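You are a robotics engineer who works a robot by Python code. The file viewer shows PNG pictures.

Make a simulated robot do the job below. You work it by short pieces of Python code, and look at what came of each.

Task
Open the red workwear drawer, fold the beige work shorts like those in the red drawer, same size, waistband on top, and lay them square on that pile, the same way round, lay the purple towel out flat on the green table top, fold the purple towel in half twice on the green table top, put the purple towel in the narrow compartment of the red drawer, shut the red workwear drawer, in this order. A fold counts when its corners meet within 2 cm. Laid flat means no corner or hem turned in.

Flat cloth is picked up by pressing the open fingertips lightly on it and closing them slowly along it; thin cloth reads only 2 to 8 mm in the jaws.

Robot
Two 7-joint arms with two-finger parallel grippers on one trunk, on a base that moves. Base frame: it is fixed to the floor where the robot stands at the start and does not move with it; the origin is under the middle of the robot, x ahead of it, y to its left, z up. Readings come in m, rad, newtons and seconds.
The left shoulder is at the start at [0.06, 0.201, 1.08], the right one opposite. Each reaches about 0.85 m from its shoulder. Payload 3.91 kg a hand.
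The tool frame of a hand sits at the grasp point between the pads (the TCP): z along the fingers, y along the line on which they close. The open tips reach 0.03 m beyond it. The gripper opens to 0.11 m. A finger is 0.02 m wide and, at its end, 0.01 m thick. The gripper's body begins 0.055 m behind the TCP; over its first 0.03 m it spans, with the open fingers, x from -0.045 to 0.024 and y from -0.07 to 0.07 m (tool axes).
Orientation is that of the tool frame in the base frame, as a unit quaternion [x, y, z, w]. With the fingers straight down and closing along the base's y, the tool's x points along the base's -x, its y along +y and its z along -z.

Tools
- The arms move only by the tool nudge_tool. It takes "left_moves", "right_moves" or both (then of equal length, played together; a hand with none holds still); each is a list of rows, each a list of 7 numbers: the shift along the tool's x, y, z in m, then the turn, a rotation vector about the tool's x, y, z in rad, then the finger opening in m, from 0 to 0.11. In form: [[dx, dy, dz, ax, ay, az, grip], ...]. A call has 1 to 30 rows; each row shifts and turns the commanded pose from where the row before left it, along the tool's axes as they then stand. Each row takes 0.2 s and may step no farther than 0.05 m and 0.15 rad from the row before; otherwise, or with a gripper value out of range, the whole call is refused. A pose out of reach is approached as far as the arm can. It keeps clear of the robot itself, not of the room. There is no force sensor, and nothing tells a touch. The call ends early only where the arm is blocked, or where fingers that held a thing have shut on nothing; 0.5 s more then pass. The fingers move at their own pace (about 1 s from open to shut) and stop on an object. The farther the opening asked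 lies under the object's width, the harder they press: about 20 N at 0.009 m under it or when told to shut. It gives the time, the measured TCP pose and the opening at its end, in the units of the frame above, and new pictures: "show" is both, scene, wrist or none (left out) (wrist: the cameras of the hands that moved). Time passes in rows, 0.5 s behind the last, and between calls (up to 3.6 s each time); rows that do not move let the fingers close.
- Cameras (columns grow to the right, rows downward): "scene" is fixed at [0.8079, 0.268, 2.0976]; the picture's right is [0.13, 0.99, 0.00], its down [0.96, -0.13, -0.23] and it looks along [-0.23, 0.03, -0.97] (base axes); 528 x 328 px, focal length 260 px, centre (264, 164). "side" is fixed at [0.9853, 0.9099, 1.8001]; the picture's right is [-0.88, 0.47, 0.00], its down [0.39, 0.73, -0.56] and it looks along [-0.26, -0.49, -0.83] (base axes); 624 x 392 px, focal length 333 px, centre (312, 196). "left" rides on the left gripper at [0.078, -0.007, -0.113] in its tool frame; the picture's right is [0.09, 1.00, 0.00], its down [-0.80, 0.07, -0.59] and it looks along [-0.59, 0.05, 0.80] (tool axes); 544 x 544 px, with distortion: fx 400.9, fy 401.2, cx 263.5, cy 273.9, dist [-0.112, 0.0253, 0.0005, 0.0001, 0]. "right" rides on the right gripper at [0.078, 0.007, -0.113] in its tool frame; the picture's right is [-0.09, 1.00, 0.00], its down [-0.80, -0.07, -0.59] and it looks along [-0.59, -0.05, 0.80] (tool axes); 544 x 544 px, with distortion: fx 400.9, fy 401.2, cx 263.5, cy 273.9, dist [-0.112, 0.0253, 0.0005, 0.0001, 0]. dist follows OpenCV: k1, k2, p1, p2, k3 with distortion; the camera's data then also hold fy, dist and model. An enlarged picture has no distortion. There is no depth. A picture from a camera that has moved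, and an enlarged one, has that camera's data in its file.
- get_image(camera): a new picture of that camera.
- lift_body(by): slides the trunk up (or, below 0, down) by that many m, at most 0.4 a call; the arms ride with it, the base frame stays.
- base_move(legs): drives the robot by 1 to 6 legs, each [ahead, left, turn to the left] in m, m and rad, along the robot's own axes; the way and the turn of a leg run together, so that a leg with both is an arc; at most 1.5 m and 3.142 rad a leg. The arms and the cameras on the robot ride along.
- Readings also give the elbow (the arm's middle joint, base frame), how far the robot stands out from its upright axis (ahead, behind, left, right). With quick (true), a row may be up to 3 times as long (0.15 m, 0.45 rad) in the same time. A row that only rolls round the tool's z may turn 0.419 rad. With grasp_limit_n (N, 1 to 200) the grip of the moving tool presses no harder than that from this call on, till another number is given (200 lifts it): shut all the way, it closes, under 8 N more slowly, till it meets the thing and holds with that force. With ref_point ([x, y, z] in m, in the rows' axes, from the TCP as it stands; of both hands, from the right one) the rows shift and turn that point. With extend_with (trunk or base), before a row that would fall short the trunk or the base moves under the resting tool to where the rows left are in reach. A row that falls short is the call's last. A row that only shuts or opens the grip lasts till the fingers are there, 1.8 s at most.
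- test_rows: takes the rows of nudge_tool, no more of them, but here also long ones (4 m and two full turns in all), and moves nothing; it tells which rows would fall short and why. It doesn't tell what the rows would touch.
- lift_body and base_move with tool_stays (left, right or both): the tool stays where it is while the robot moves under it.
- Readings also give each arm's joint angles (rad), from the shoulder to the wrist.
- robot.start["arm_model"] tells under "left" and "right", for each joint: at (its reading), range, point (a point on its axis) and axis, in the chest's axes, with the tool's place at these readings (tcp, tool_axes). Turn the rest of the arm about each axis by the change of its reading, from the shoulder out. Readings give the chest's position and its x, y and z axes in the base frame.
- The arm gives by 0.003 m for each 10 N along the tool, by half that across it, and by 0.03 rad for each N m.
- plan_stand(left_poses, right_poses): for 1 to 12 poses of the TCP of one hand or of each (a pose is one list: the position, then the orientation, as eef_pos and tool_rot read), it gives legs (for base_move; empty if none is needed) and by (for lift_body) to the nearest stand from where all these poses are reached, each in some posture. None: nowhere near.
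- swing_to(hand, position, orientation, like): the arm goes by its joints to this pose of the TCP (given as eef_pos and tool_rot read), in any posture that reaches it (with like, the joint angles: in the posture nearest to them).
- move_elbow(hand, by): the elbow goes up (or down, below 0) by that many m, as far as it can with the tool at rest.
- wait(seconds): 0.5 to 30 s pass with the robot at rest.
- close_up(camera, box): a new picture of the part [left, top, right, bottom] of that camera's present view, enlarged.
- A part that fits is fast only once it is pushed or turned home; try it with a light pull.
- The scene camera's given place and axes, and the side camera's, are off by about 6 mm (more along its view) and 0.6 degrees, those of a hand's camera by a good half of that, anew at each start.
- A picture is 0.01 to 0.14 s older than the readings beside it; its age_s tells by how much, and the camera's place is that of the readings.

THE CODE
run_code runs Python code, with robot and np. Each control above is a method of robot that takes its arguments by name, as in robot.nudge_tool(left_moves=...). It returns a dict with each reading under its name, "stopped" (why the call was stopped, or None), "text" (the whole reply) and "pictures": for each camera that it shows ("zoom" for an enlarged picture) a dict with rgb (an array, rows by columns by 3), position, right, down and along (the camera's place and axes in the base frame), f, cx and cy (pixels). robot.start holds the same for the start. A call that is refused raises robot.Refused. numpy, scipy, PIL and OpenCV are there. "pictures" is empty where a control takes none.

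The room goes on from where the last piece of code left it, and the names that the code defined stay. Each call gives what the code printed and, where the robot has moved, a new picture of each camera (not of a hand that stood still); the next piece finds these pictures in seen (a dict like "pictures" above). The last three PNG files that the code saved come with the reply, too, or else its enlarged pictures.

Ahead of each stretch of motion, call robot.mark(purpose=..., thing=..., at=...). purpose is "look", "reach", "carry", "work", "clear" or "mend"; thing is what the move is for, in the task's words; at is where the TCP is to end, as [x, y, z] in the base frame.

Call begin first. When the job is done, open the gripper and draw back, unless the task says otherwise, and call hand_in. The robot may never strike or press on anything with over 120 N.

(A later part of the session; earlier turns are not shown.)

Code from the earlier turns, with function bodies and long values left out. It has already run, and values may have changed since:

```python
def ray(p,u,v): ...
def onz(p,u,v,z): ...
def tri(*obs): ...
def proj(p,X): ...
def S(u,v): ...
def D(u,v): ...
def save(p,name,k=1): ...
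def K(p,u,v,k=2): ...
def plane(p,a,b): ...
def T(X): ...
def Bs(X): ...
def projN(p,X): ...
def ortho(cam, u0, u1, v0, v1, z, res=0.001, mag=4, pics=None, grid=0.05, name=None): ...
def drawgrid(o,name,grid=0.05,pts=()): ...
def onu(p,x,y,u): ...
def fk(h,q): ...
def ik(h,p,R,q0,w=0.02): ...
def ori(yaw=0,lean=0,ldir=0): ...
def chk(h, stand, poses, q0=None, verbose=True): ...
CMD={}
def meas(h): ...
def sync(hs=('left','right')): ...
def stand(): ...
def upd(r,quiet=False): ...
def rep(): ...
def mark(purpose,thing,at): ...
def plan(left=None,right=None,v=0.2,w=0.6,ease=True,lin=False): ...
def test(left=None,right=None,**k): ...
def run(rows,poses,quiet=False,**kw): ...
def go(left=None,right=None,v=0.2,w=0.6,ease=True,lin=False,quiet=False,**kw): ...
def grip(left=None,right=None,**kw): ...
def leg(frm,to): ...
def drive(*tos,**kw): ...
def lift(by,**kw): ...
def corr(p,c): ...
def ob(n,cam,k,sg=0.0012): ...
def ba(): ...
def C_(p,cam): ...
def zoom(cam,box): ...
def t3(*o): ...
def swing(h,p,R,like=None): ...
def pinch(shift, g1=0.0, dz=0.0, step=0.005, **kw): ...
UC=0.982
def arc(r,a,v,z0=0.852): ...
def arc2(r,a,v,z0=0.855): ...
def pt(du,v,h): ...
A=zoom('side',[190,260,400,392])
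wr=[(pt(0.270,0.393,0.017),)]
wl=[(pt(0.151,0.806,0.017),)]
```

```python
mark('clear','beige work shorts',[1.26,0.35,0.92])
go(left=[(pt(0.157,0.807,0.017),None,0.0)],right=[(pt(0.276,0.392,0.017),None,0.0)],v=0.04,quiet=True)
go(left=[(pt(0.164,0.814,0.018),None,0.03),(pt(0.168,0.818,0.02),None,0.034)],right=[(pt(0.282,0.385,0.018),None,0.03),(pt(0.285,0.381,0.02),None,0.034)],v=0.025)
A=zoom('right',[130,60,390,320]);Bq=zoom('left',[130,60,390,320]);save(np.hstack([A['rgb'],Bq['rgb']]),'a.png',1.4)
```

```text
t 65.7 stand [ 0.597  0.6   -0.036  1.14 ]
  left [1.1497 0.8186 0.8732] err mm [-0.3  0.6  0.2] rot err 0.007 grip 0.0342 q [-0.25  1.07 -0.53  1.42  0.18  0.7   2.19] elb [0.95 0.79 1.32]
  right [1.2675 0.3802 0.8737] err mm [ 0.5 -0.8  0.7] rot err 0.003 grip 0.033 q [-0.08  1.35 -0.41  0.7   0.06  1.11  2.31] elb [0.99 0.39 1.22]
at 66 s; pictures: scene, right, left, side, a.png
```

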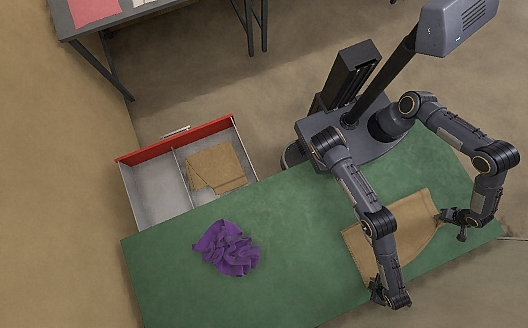

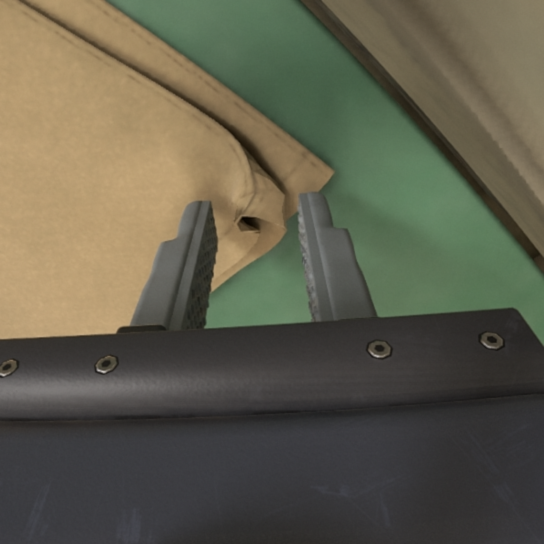

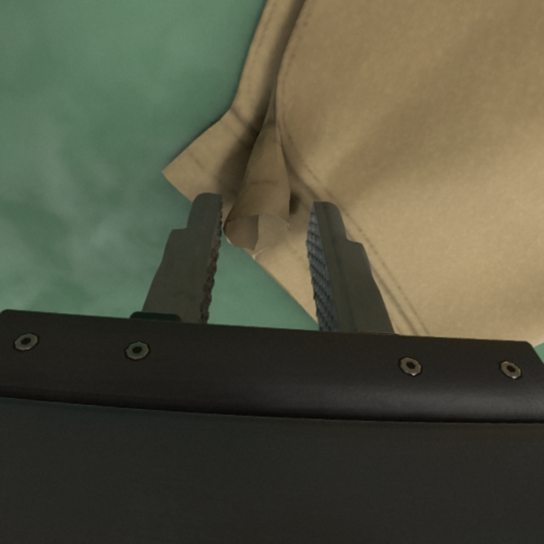

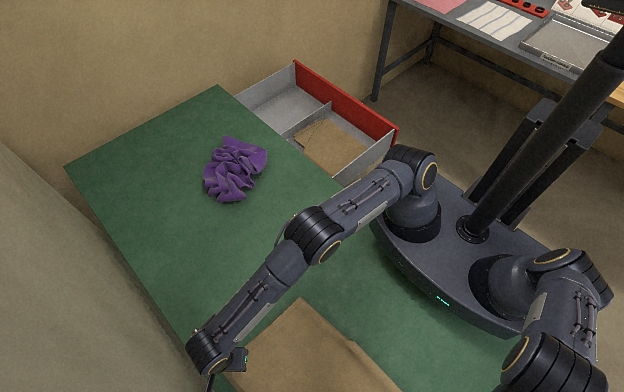

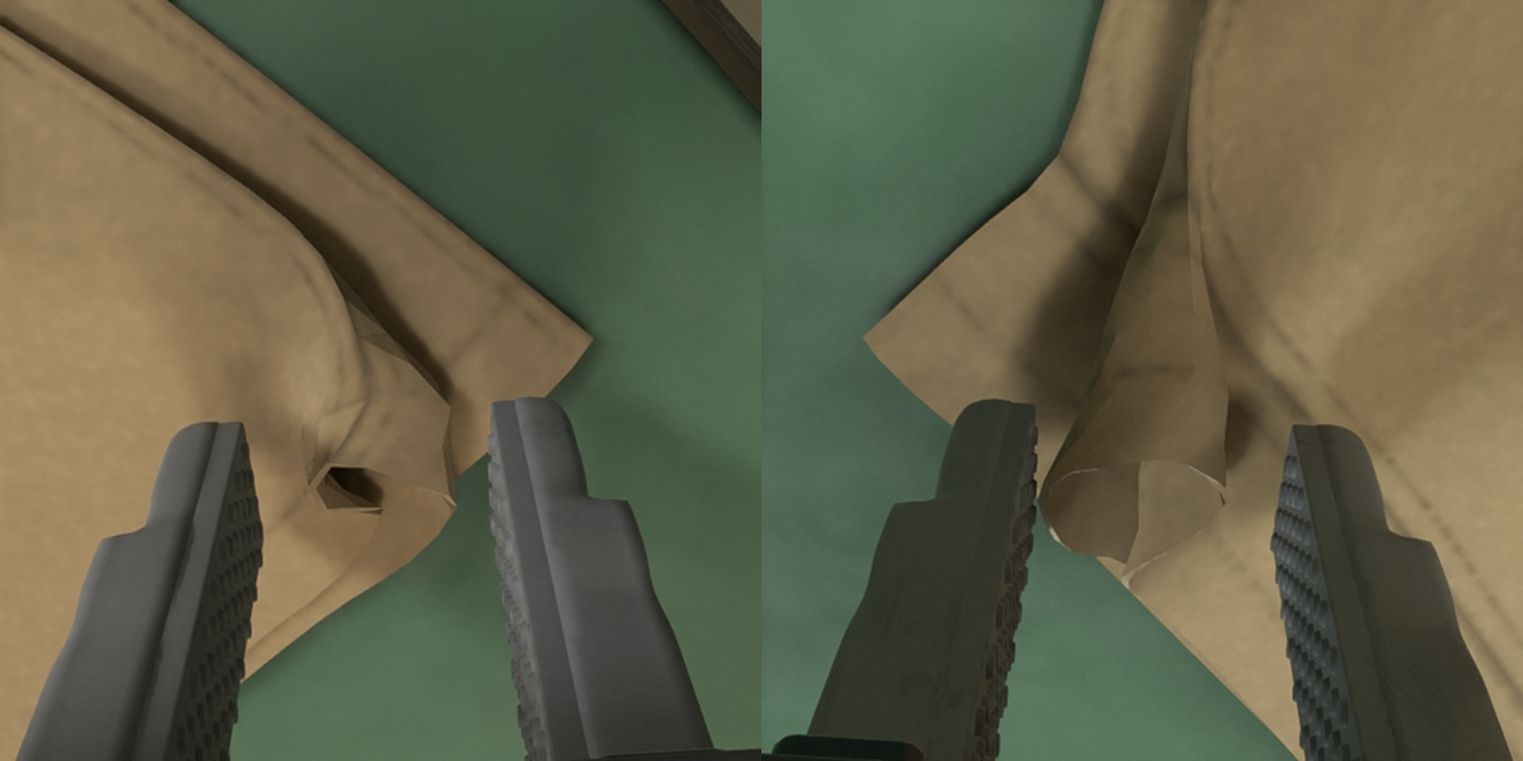

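```python
eR=np.array([1,-1,0])/np.sqrt(2);eL=np.array([1,1,0])/np.sqrt(2)
r0=CMD['right'][0].copy();l0=CMD['left'][0].copy();r0[2]=0.864;l0[2]=0.864
wr=[(r0+eR*0.004,ori(-135,1,0)),(r0+eR*0.03+[0,0,0.001],ori(-135,6,0)),(r0+eR*0.058+[-0.003,0,0.002],ori(-135,11,0))]
wl=[(l0+eL*0.004,),(l0+eL*0.03,),(l0+eL*0.058,)]
r=test(left=wl,right=wr,v=0.04)
if 'every row' in r['text']:
    mark('work','beige work shorts',wr[-1][0])
    go(left=wl,right=wr,v=0.04)
    A=zoom('right',[100,60,360,320]);Bq=zoom('left',[180,60,440,320]);save(np.hstack([A['rgb'],Bq['rgb']]),'a.png',1.4)
```

```text
10 rows: every row is in reach
t 68.2 stand [ 0.597  0.6   -0.036  1.14 ]
  left [1.1914 0.8599 0.8638] err mm [ 0.3  0.9 -0.2] rot err 0.007 grip 0.0342 q [-0.12  1.15 -0.52  1.19  0.18  0.82  2.13] elb [0.96 0.81 1.28]
  right [1.3055 0.3386 0.8671] err mm [ 0.5 -1.4  1.1] rot err 0.005 grip 0.033 q [ 0.    1.34 -0.4   0.68  0.07  0.91  2.23] elb [0.99 0.37 1.21]
at 68 s; pictures: scene, right, left, side, a.png
```

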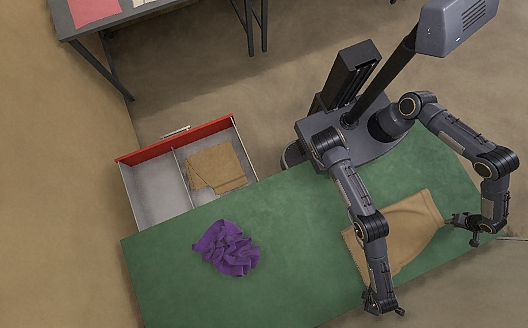

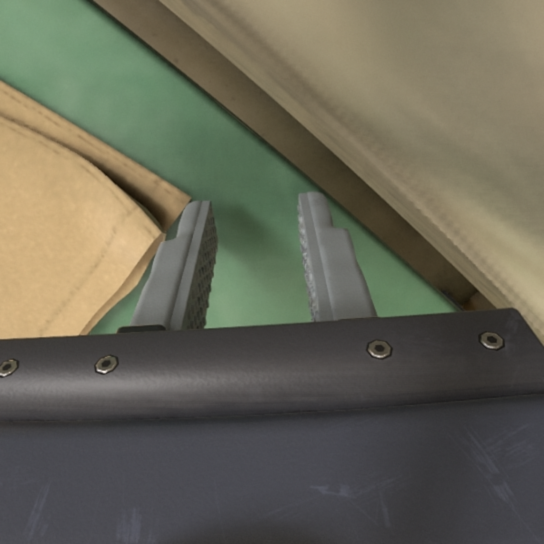

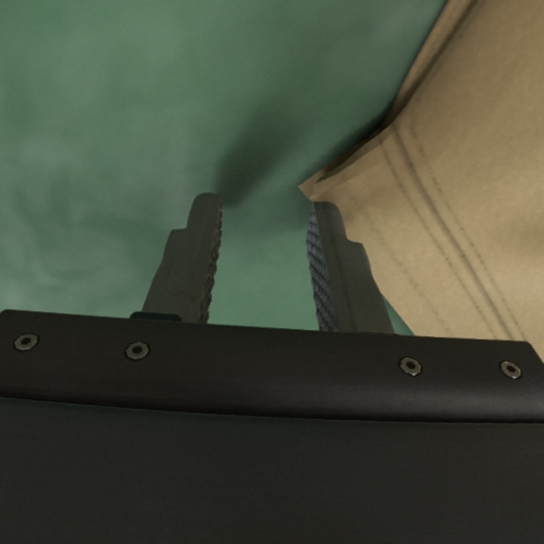

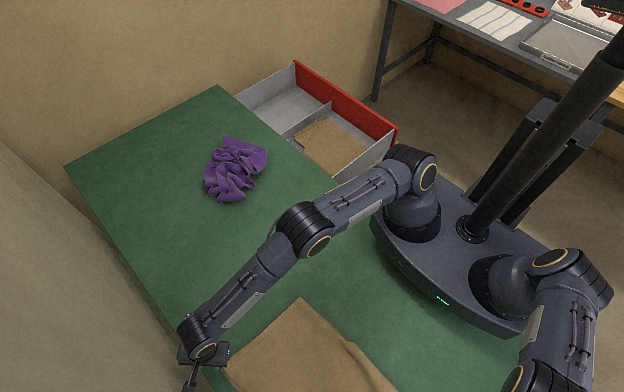

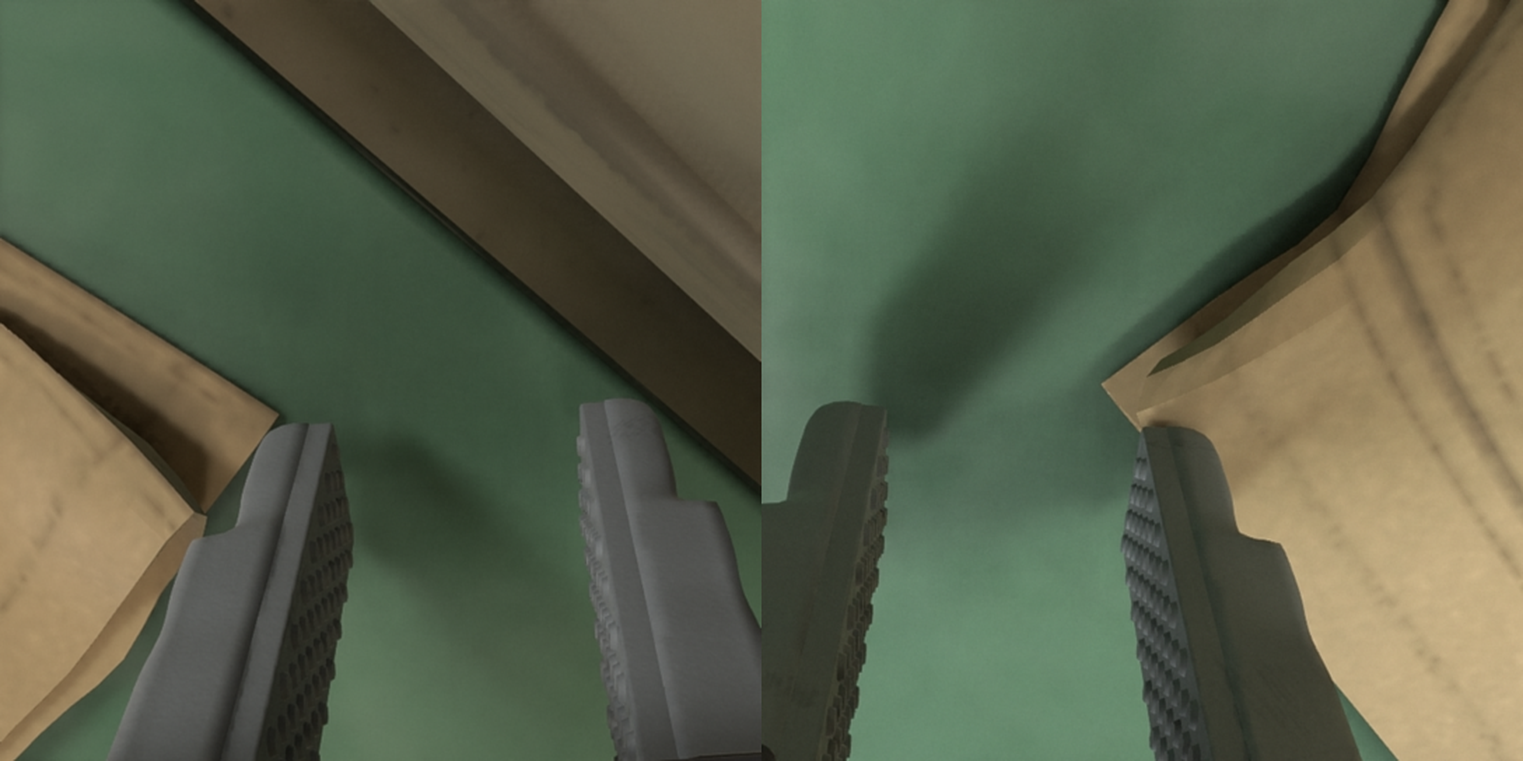

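```python
O=ortho('scene',0.9,1.36,0.28,0.92,0.832,res=0.0006,mag=5,name='a.png',grid=0.05)
O2=ortho('side',0.9,1.36,0.28,0.92,0.832,res=0.0006,mag=4,name='b.png',grid=0.05)
```

```text
at 68 s; pictures: a.png, b.png
```

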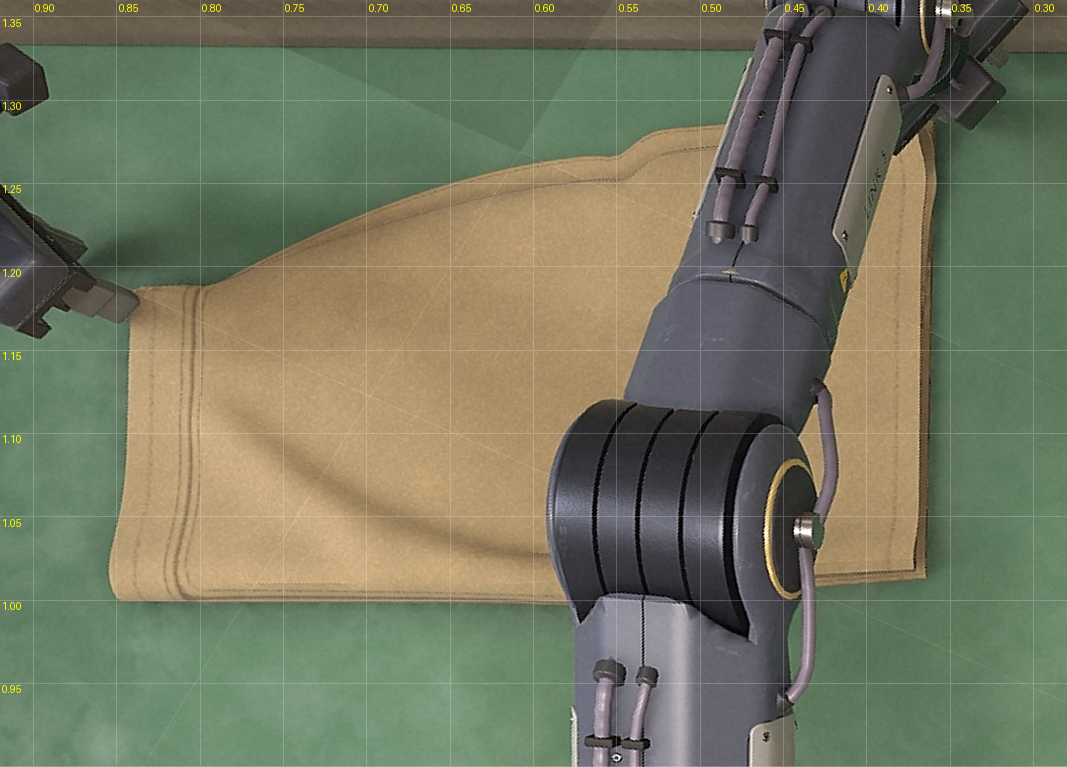

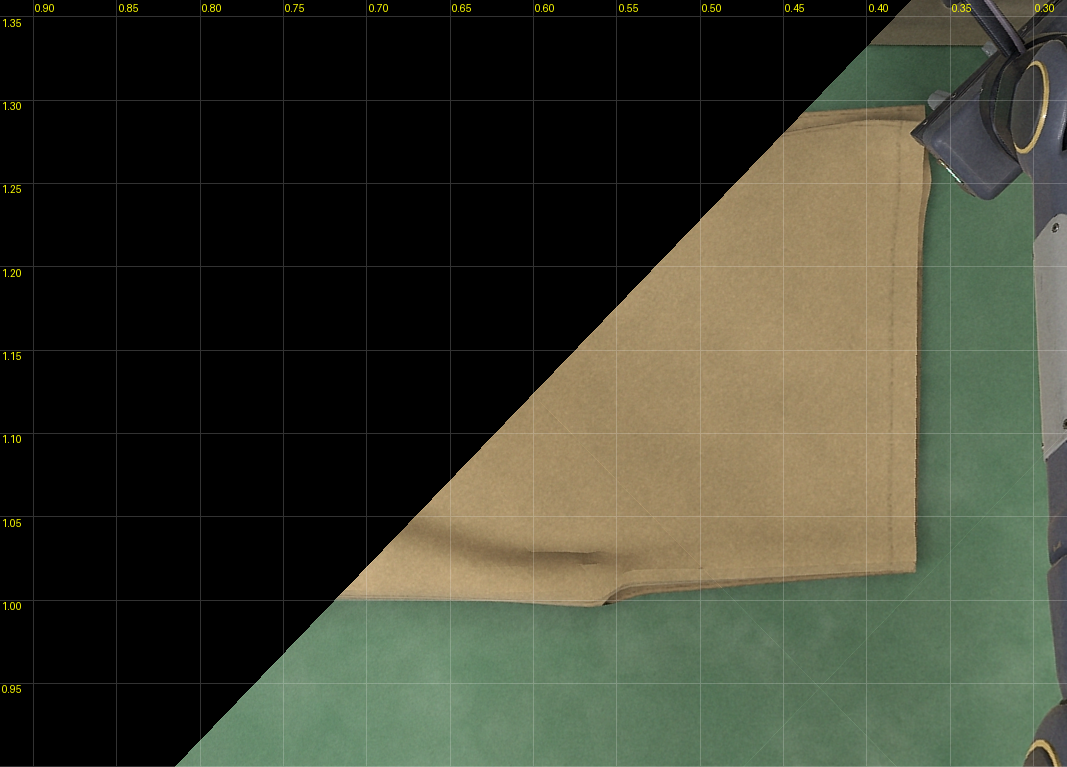

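```python
VF=0.563;UL=1.030;UR=1.230
wr=[([1.295,0.345,0.91],ori(-128,10,0),0.04),([1.25,0.46,0.96],ori(-60,6,0),0.07),([UR,VF,0.92],ori(0),0.08)]
wl=[([1.19,0.86,0.91],ori(128),0.04),([1.10,0.72,0.96],ori(60),0.07),([UL,VF,0.92],ori(0),0.08)]
r=test(left=wl,right=wr,w=0.7)
if 'every row' in r['text']:
    mark('reach','beige work shorts',[UR,VF,0.92])
    go(left=wl,right=wr,w=0.7)
```

```text
20 rows: every row is in reach
t 72.9 stand [ 0.597  0.6   -0.036  1.14 ]
  left [1.0302 0.5627 0.9207] err mm [ 0.2 -0.3  0.7] rot err 0.004 grip 0.0792 q [-0.56  1.   -0.03  1.66 -0.43  0.7   0.9 ] elb [0.9  0.72 1.36]
  right [1.2305 0.5618 0.9205] err mm [ 0.5 -1.2  0.5] rot err 0.004 grip 0.0807 q [-0.25  1.28  0.03  0.84 -0.4   1.14  0.45] elb [0.97 0.44 1.26]
at 73 s; pictures: scene, right, left, side
```

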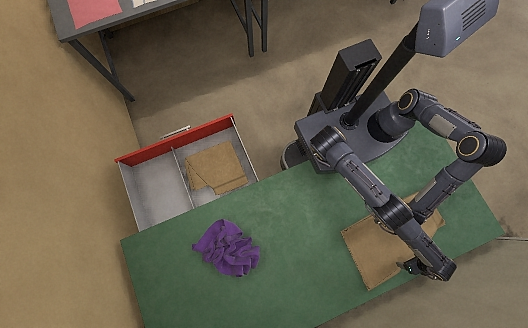

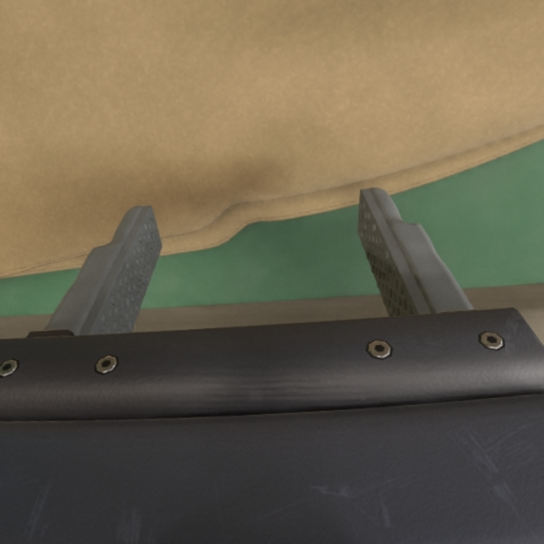

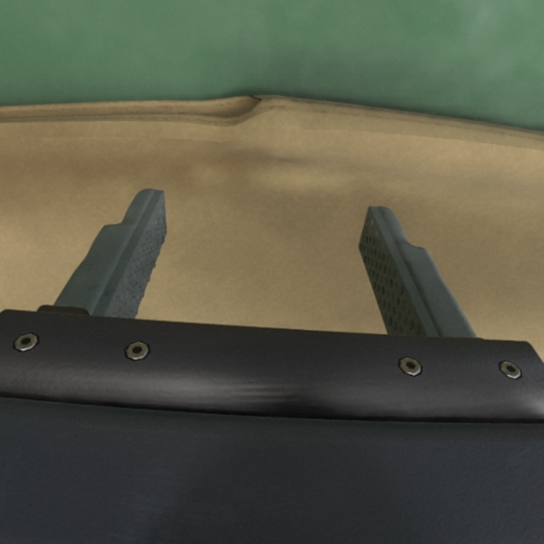

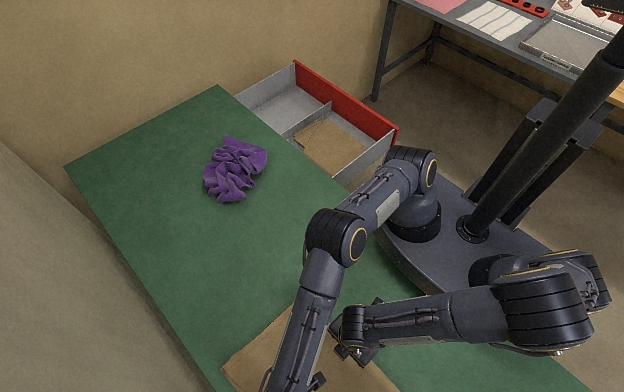

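```python
def cam(h): return C_(seen[h],h)
rr=cam('right');ll=cam('left')
print('crotch',T(onz(ll,259,97,0.83)),'edge',T(onz(ll,400,112,0.835)),T(onz(ll,150,103,0.83)))
print('notch low',T(onz(rr,246,226,0.826)),'top',T(onz(rr,240,205,0.833)),T(onz(rr,340,186,0.833)))
O=ortho('scene',0.9,1.36,0.28,0.92,0.832,res=0.0006,mag=4,name='a.png',grid=0.05)
```

```text
crotch [0.9968 0.556  0.83  ] edge [0.9958 0.625  0.835 ] [1.0035 0.5025 0.83  ]
notch low [1.2708 0.5514 0.826 ] top [1.2531 0.5501 0.833 ] [1.2463 0.6055 0.833 ]
at 73 s; pictures: a.png
```

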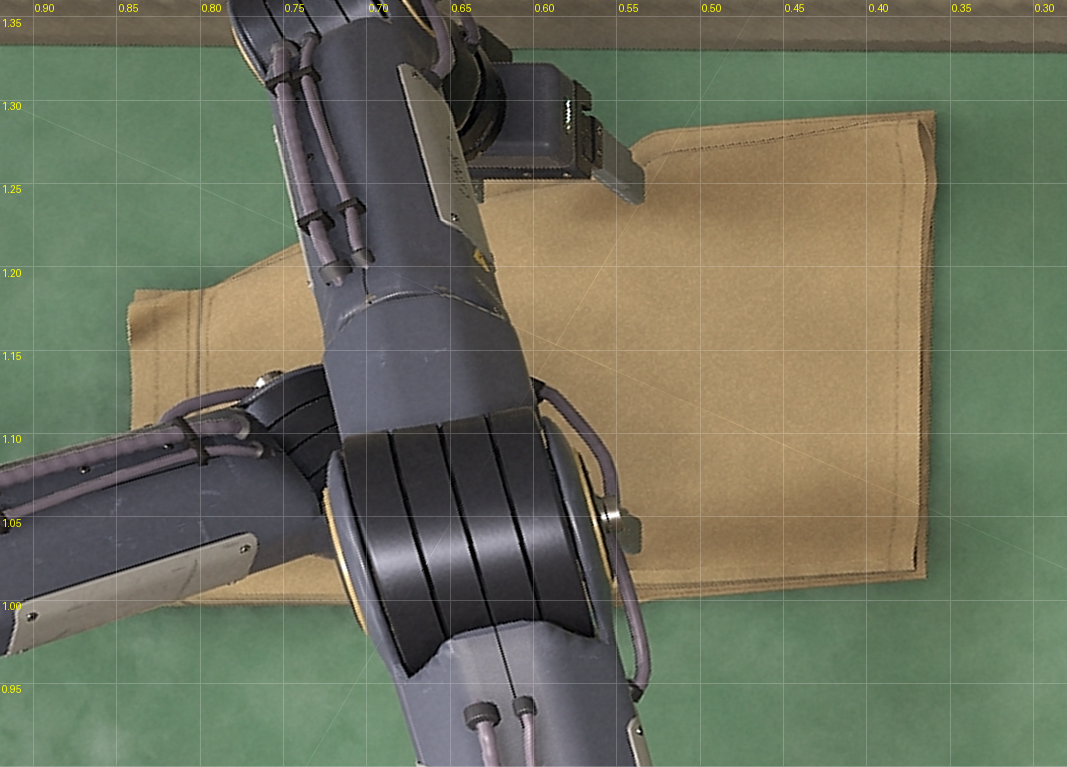

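```python
mark('reach','beige work shorts',[UR,0.561,0.8525])
go(left=[([UL,0.564,0.8525],)],right=[([UR-0.001,0.561,0.8525],)],v=0.06)
mark('work','beige work shorts',[UR,0.561,0.8525])
pinch({'left':[0,0],'right':[0,0]})
A=zoom('right',[130,60,390,320]);Bq=zoom('left',[130,60,390,320]);save(np.hstack([A['rgb'],Bq['rgb']]),'a.png',1.4)
O=ortho('scene',0.9,1.36,0.28,0.92,0.832,res=0.0006,mag=4,name='b.png',grid=0.05)
```

```text
t 75.1 stand [ 0.597  0.6   -0.036  1.141]
  left [1.0301 0.5636 0.8549] err mm [ 0.1 -0.4  2.4] rot err 0.005 grip 0.0792 q [-0.54  1.16 -0.08  1.63 -0.46  0.57  0.92] elb [0.92 0.7  1.32]
  right [1.2299 0.5602 0.8549] err mm [ 0.9 -0.8  2.4] rot err 0.003 grip 0.0795 q [-0.22  1.41  0.01  0.8  -0.41  1.04  0.44] elb [0.98 0.44 1.22]
t 82.2 stand [ 0.597  0.6   -0.036  1.139]
  left [1.0308 0.5644 0.855 ] err mm [0.8 0.4 2.5] rot err 0.004 grip 0.0114 q [-0.52  1.15 -0.06  1.63 -0.47  0.59  0.92] elb [0.92 0.7  1.32]
  right [1.2303 0.5609 0.856 ] err mm [ 1.3 -0.1  3.5] rot err 0.004 grip 0.0102 q [-0.22  1.4   0.01  0.81 -0.41  1.04  0.44] elb [0.98 0.44 1.22]
at 82 s; pictures: scene, right, left, side, a.png, b.png
```

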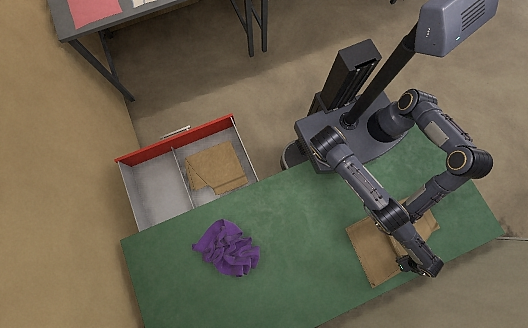

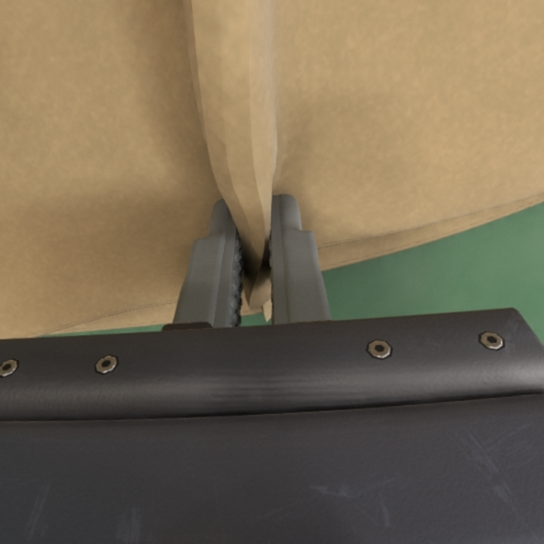

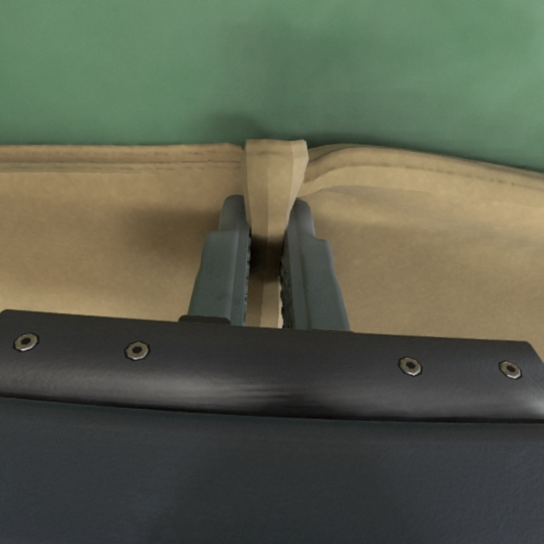

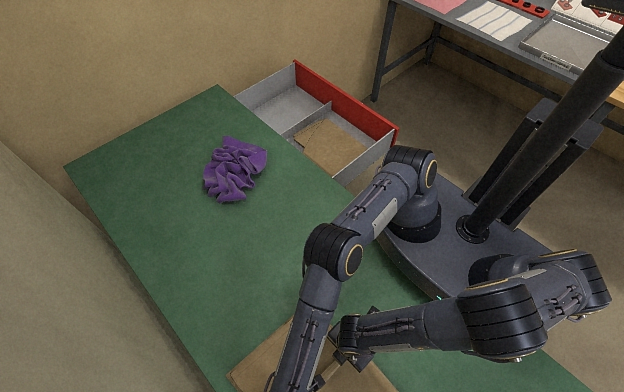

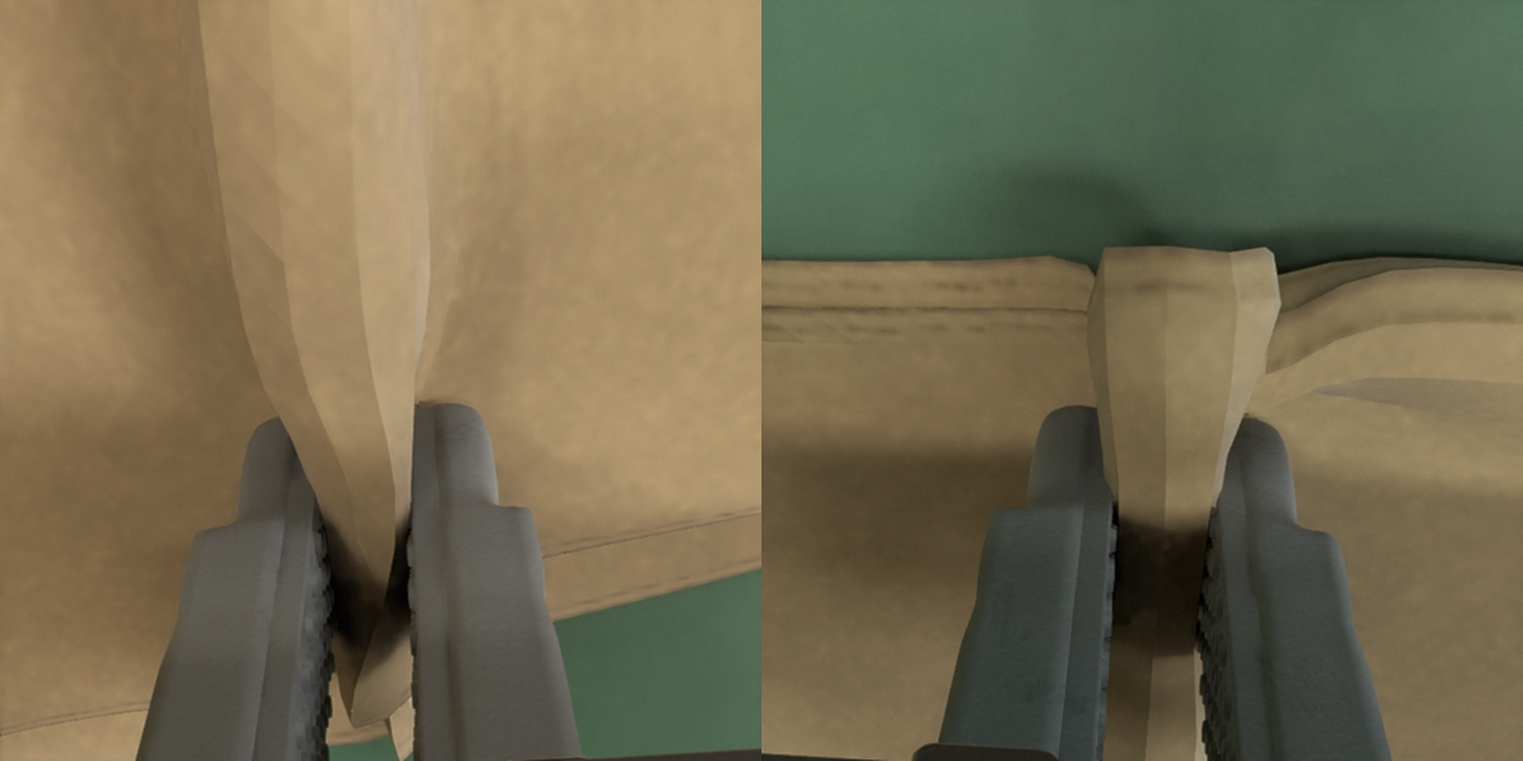

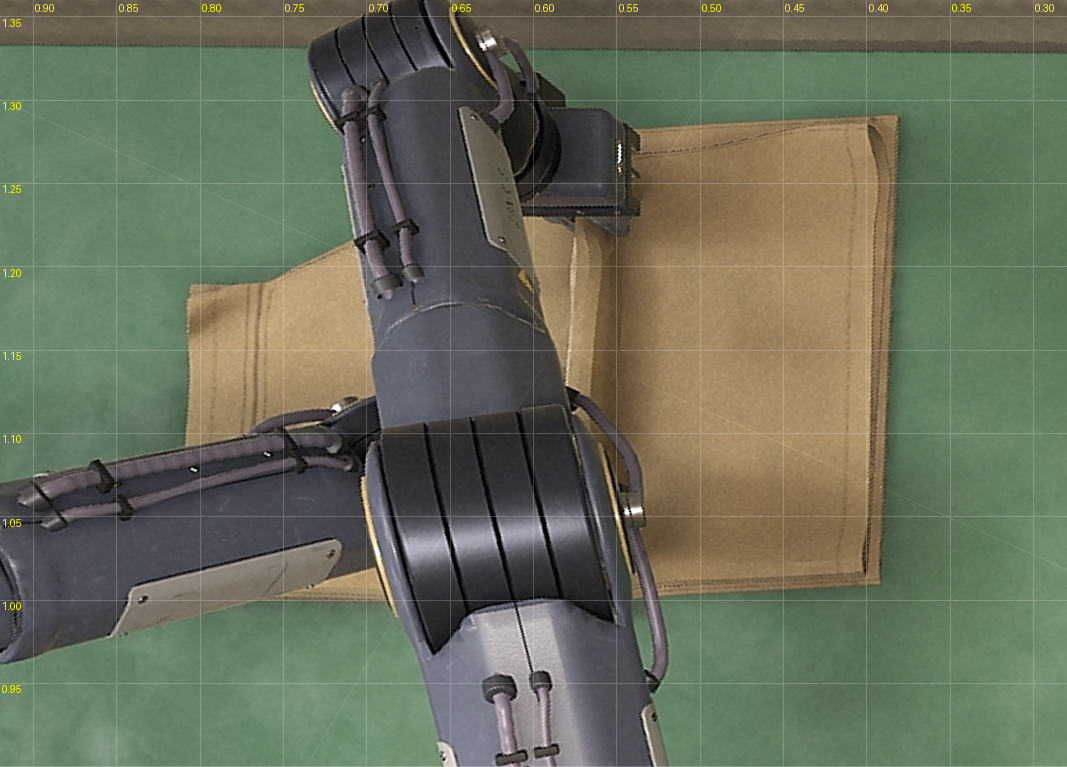

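```python
wl=[([UL,0.564,0.98],),([UL-0.01,0.564,1.06],),([UL-0.03,0.564,1.135],)]
wr=[([UR-0.001,0.561,0.98],),([UR-0.011,0.561,1.06],),([UR-0.031,0.561,1.135],)]
r=test(left=wl,right=wr,v=0.1)
if 'every row' in r['text']:
    mark('work','beige work shorts',wr[-1][0])
    go(left=wl,right=wr,v=0.1)
    A=zoom('scene',[330,170,480,300]);save(A,'a.png',2.5)
```

```text
17 rows: every row is in reach
t 86.2 stand [ 0.597  0.6   -0.036  1.14 ]
  left [1.0002 0.5645 1.1357] err mm [0.2 0.5 0.7] rot err 0.004 grip 0.0111 q [-0.66  0.59  0.06  1.57 -0.31  1.24  0.86] elb [0.8  0.79 1.44]
  right [1.1987 0.5607 1.1356] err mm [-0.3 -0.3  0.6] rot err 0.006 grip 0.0096 q [-0.37  0.96  0.07  0.81 -0.38  1.52  0.46] elb [0.91 0.42 1.36]
at 86 s; pictures: scene, right, left, side, a.png
```

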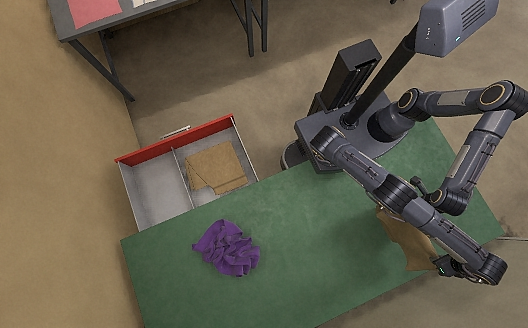

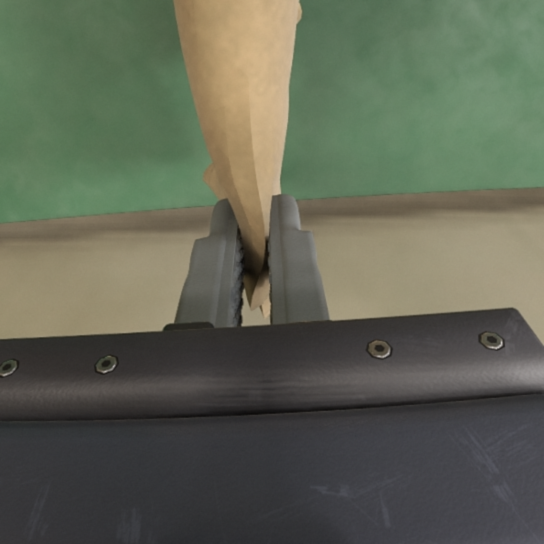

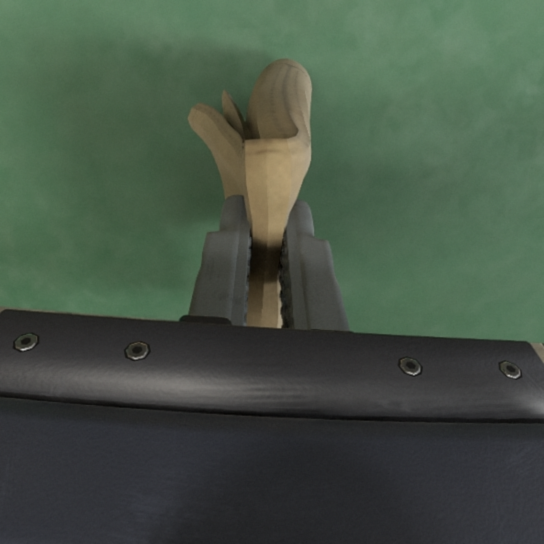

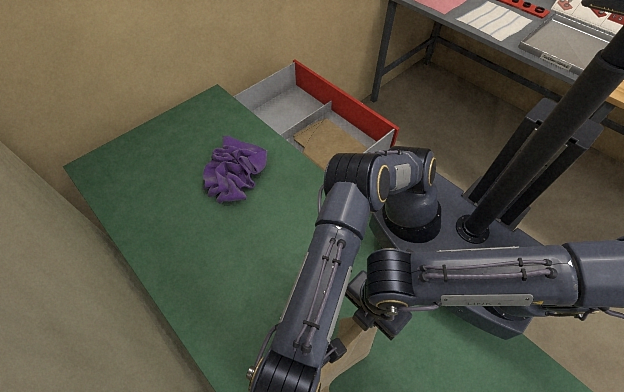

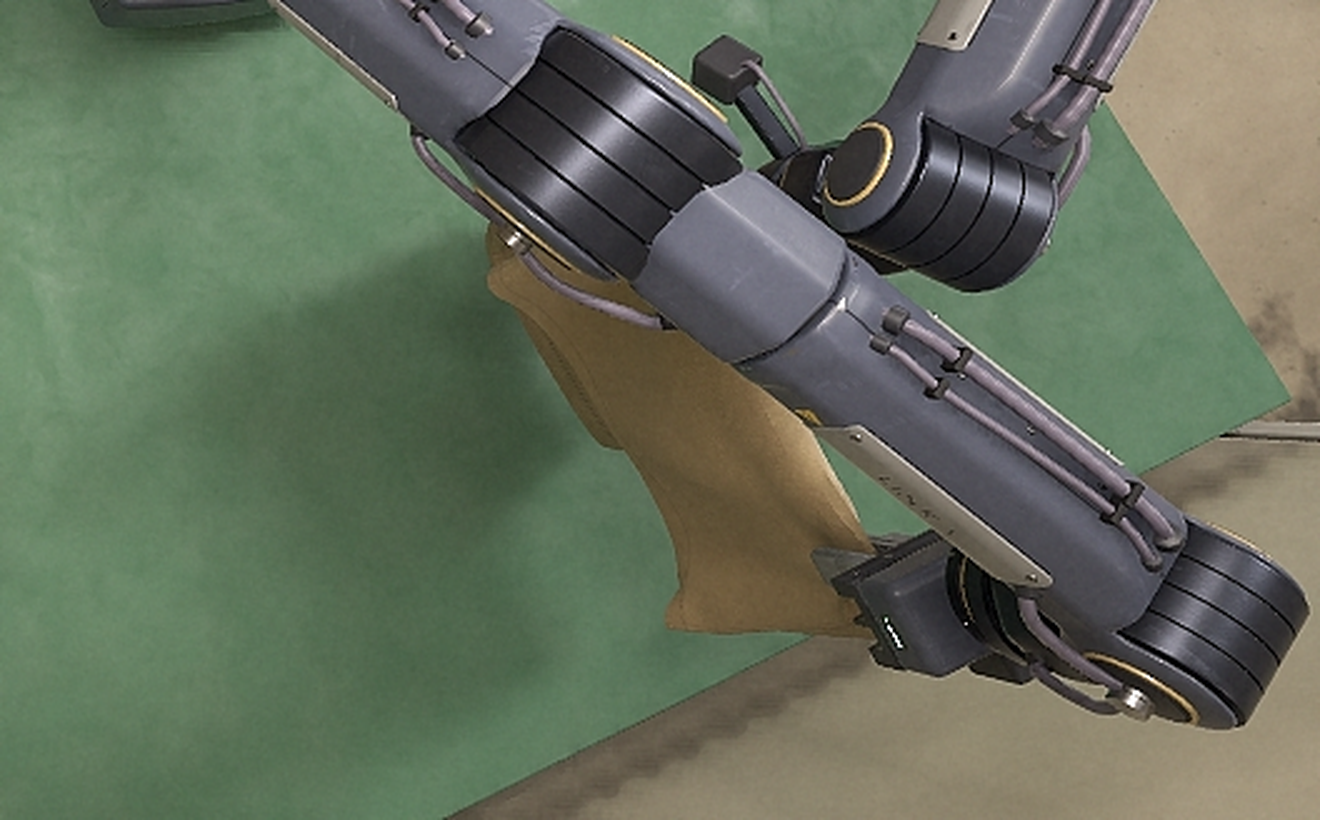

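```python
def pair(c,ang,z,sep=0.199,yaw0=0):
    d=np.array([np.cos(np.radians(ang)),np.sin(np.radians(ang))])*sep/2   # from left hand to right hand
    return ([c[0]-d[0],c[1]-d[1],z],ori(yaw0+ang)),([c[0]+d[0],c[1]+d[1],z],ori(yaw0+ang))
wl=[];wr=[]
for f in np.linspace(0,1,7)[1:]:
    c=np.array([1.0995,0.5625])*(1-f)+np.array([1.12,0.60])*f
    a,b=pair(c,-0.8-89.7*f,1.135);wl.append(a);wr.append(b)
r=test(left=wl,right=wr,w=0.5)
if 'every row' in r['text']:
    mark('carry','beige work shorts',[0.55,-0.175,1.135])
    go(left=wl,right=wr,w=0.5)
    drive((0.14,0.36,0),(0.04,-0.075,0))
    A=zoom('side',[250,40,450,200]);save(A,'a.png',2)
```

```text
18 rows: every row is in reach
t 94.4 stand [ 0.597  0.6   -0.036  1.14 ]
  left [1.121  0.7004 1.1352] err mm [0.1 0.9 0.2] rot err 0.004 grip 0.0108 q [-0.14  0.65  0.32  1.33 -0.52  1.37 -1.01] elb [0.86 0.86 1.4 ]
  right [1.1188 0.5008 1.1359] err mm [-0.3  0.3  0.9] rot err 0.007 grip 0.009 q [-0.52  0.64 -0.27  1.34 -0.19  1.28  1.93] elb [0.83 0.4  1.43]
t 99.9 stand [ 0.037 -0.076 -0.437  1.14 ]
  left [0.5606 0.0235 1.1347] err mm [0. 0. 0.] rot err 0.000 grip 0.0108 q [-0.14  0.65  0.32  1.33 -0.52  1.37 -1.  ] elb [0.3  0.19 1.4 ]
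  right [ 0.5568 -0.1759  1.1352] err mm [0. 0. 0.] rot err 0.000 grip 0.009 q [-0.52  0.64 -0.27  1.34 -0.19  1.28  1.93] elb [ 0.27 -0.28  1.43]
at 100 s; pictures: scene, right, left, side, a.png
```

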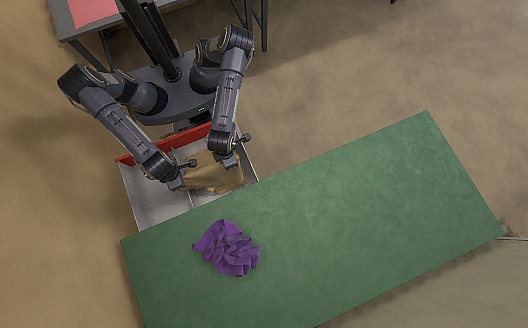

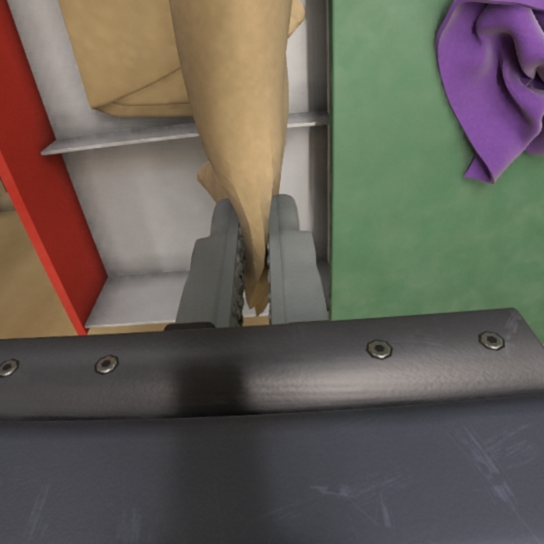

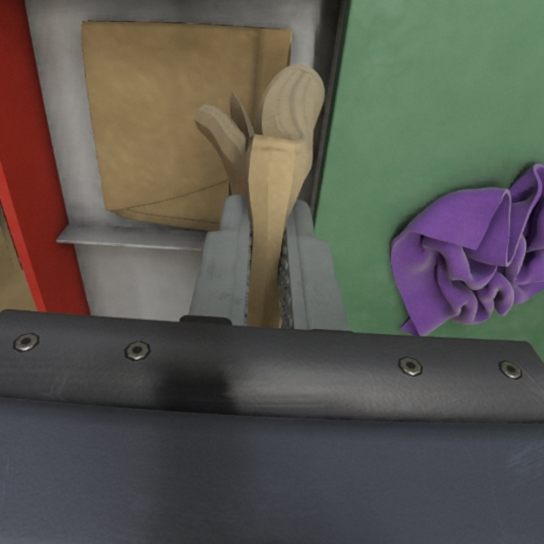

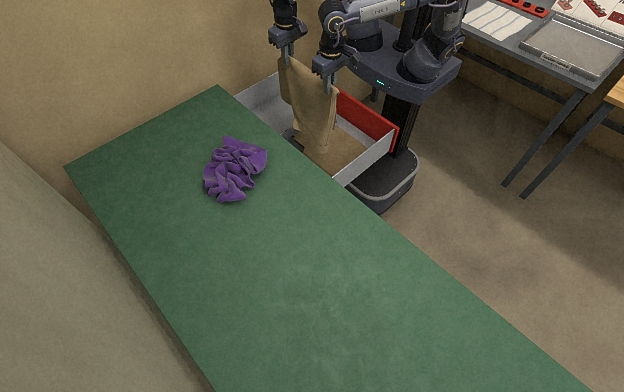

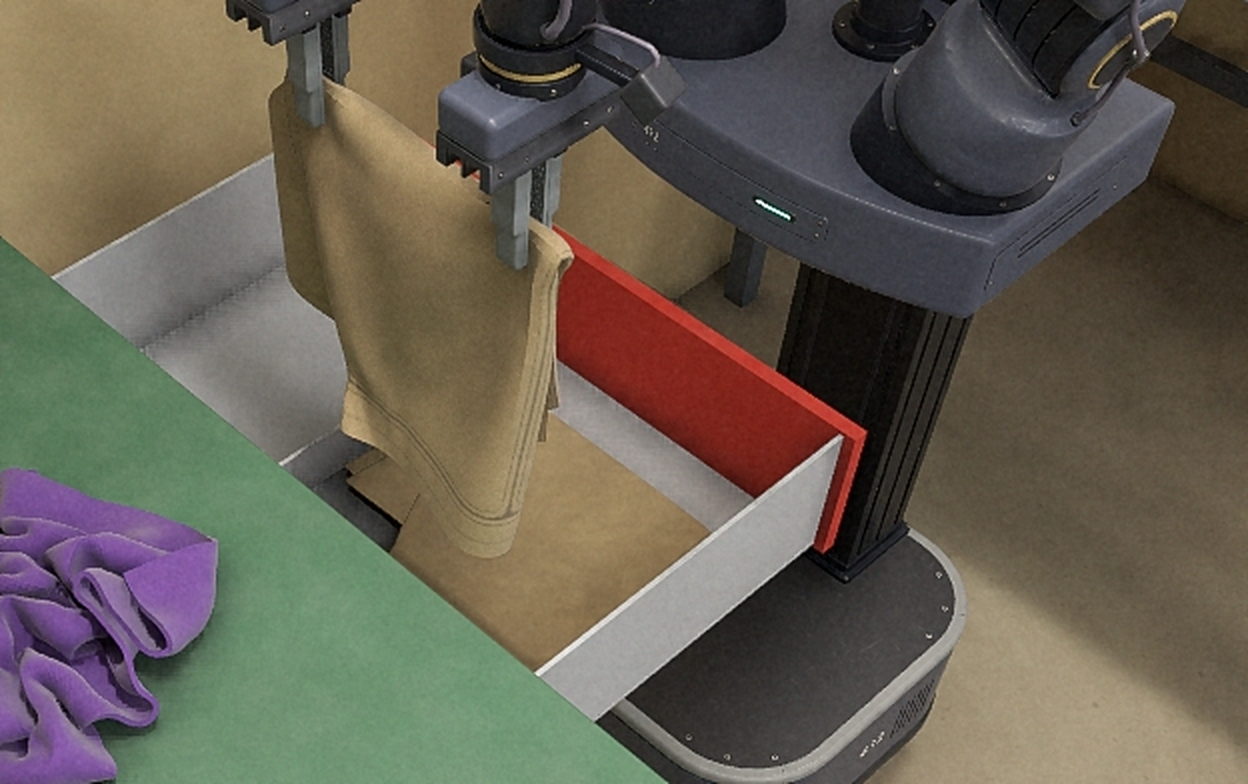

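```python
def fp(u,h,lean,vL=0.024,sep=0.199):
    R=ori(-90.5,lean,0);o=-R[:,2]*0.03
    return (np.array([u+0.001,vL,0.675+h])+o,R),(np.array([u-0.001,vL-sep,0.675+h])+o,R)
W=[fp(0.568,0.33,0),fp(0.576,0.238,8),fp(0.535,0.172,24)]
wl=[w[0] for w in W];wr=[w[1] for w in W]
r=test(left=wl,right=wr,v=0.1)
if 'every row' in r['text']:
    mark('carry','beige work shorts',wr[-1][0])
    go(left=wl,right=wr,v=[0.1,0.08,0.06],w=0.3)
    A=zoom('side',[260,70,420,200]);save(A,'a.png',2)
    Bq=zoom('scene',[160,120,280,210]);save(Bq,'b.png',2.5)
```

```text
16 rows: every row is in reach
t 106.2 stand [ 0.037 -0.076 -0.437  1.14 ]
  left [0.5242 0.0229 0.8743] err mm [ 0.4 -1.1 -0.1] rot err 0.004 grip 0.0108 q [-0.81  1.18 -0.76  1.96 -1.1  -0.21  0.  ] elb [ 0.31 -0.04  1.34]
  right [ 0.5223 -0.1761  0.874 ] err mm [ 0.5 -1.1 -0.4] rot err 0.004 grip 0.0087 q [-0.66  1.07 -0.56  1.95 -0.2  -0.08  2.13] elb [ 0.33 -0.16  1.35]
at 107 s; pictures: scene, right, left, side, a.png, b.png
```

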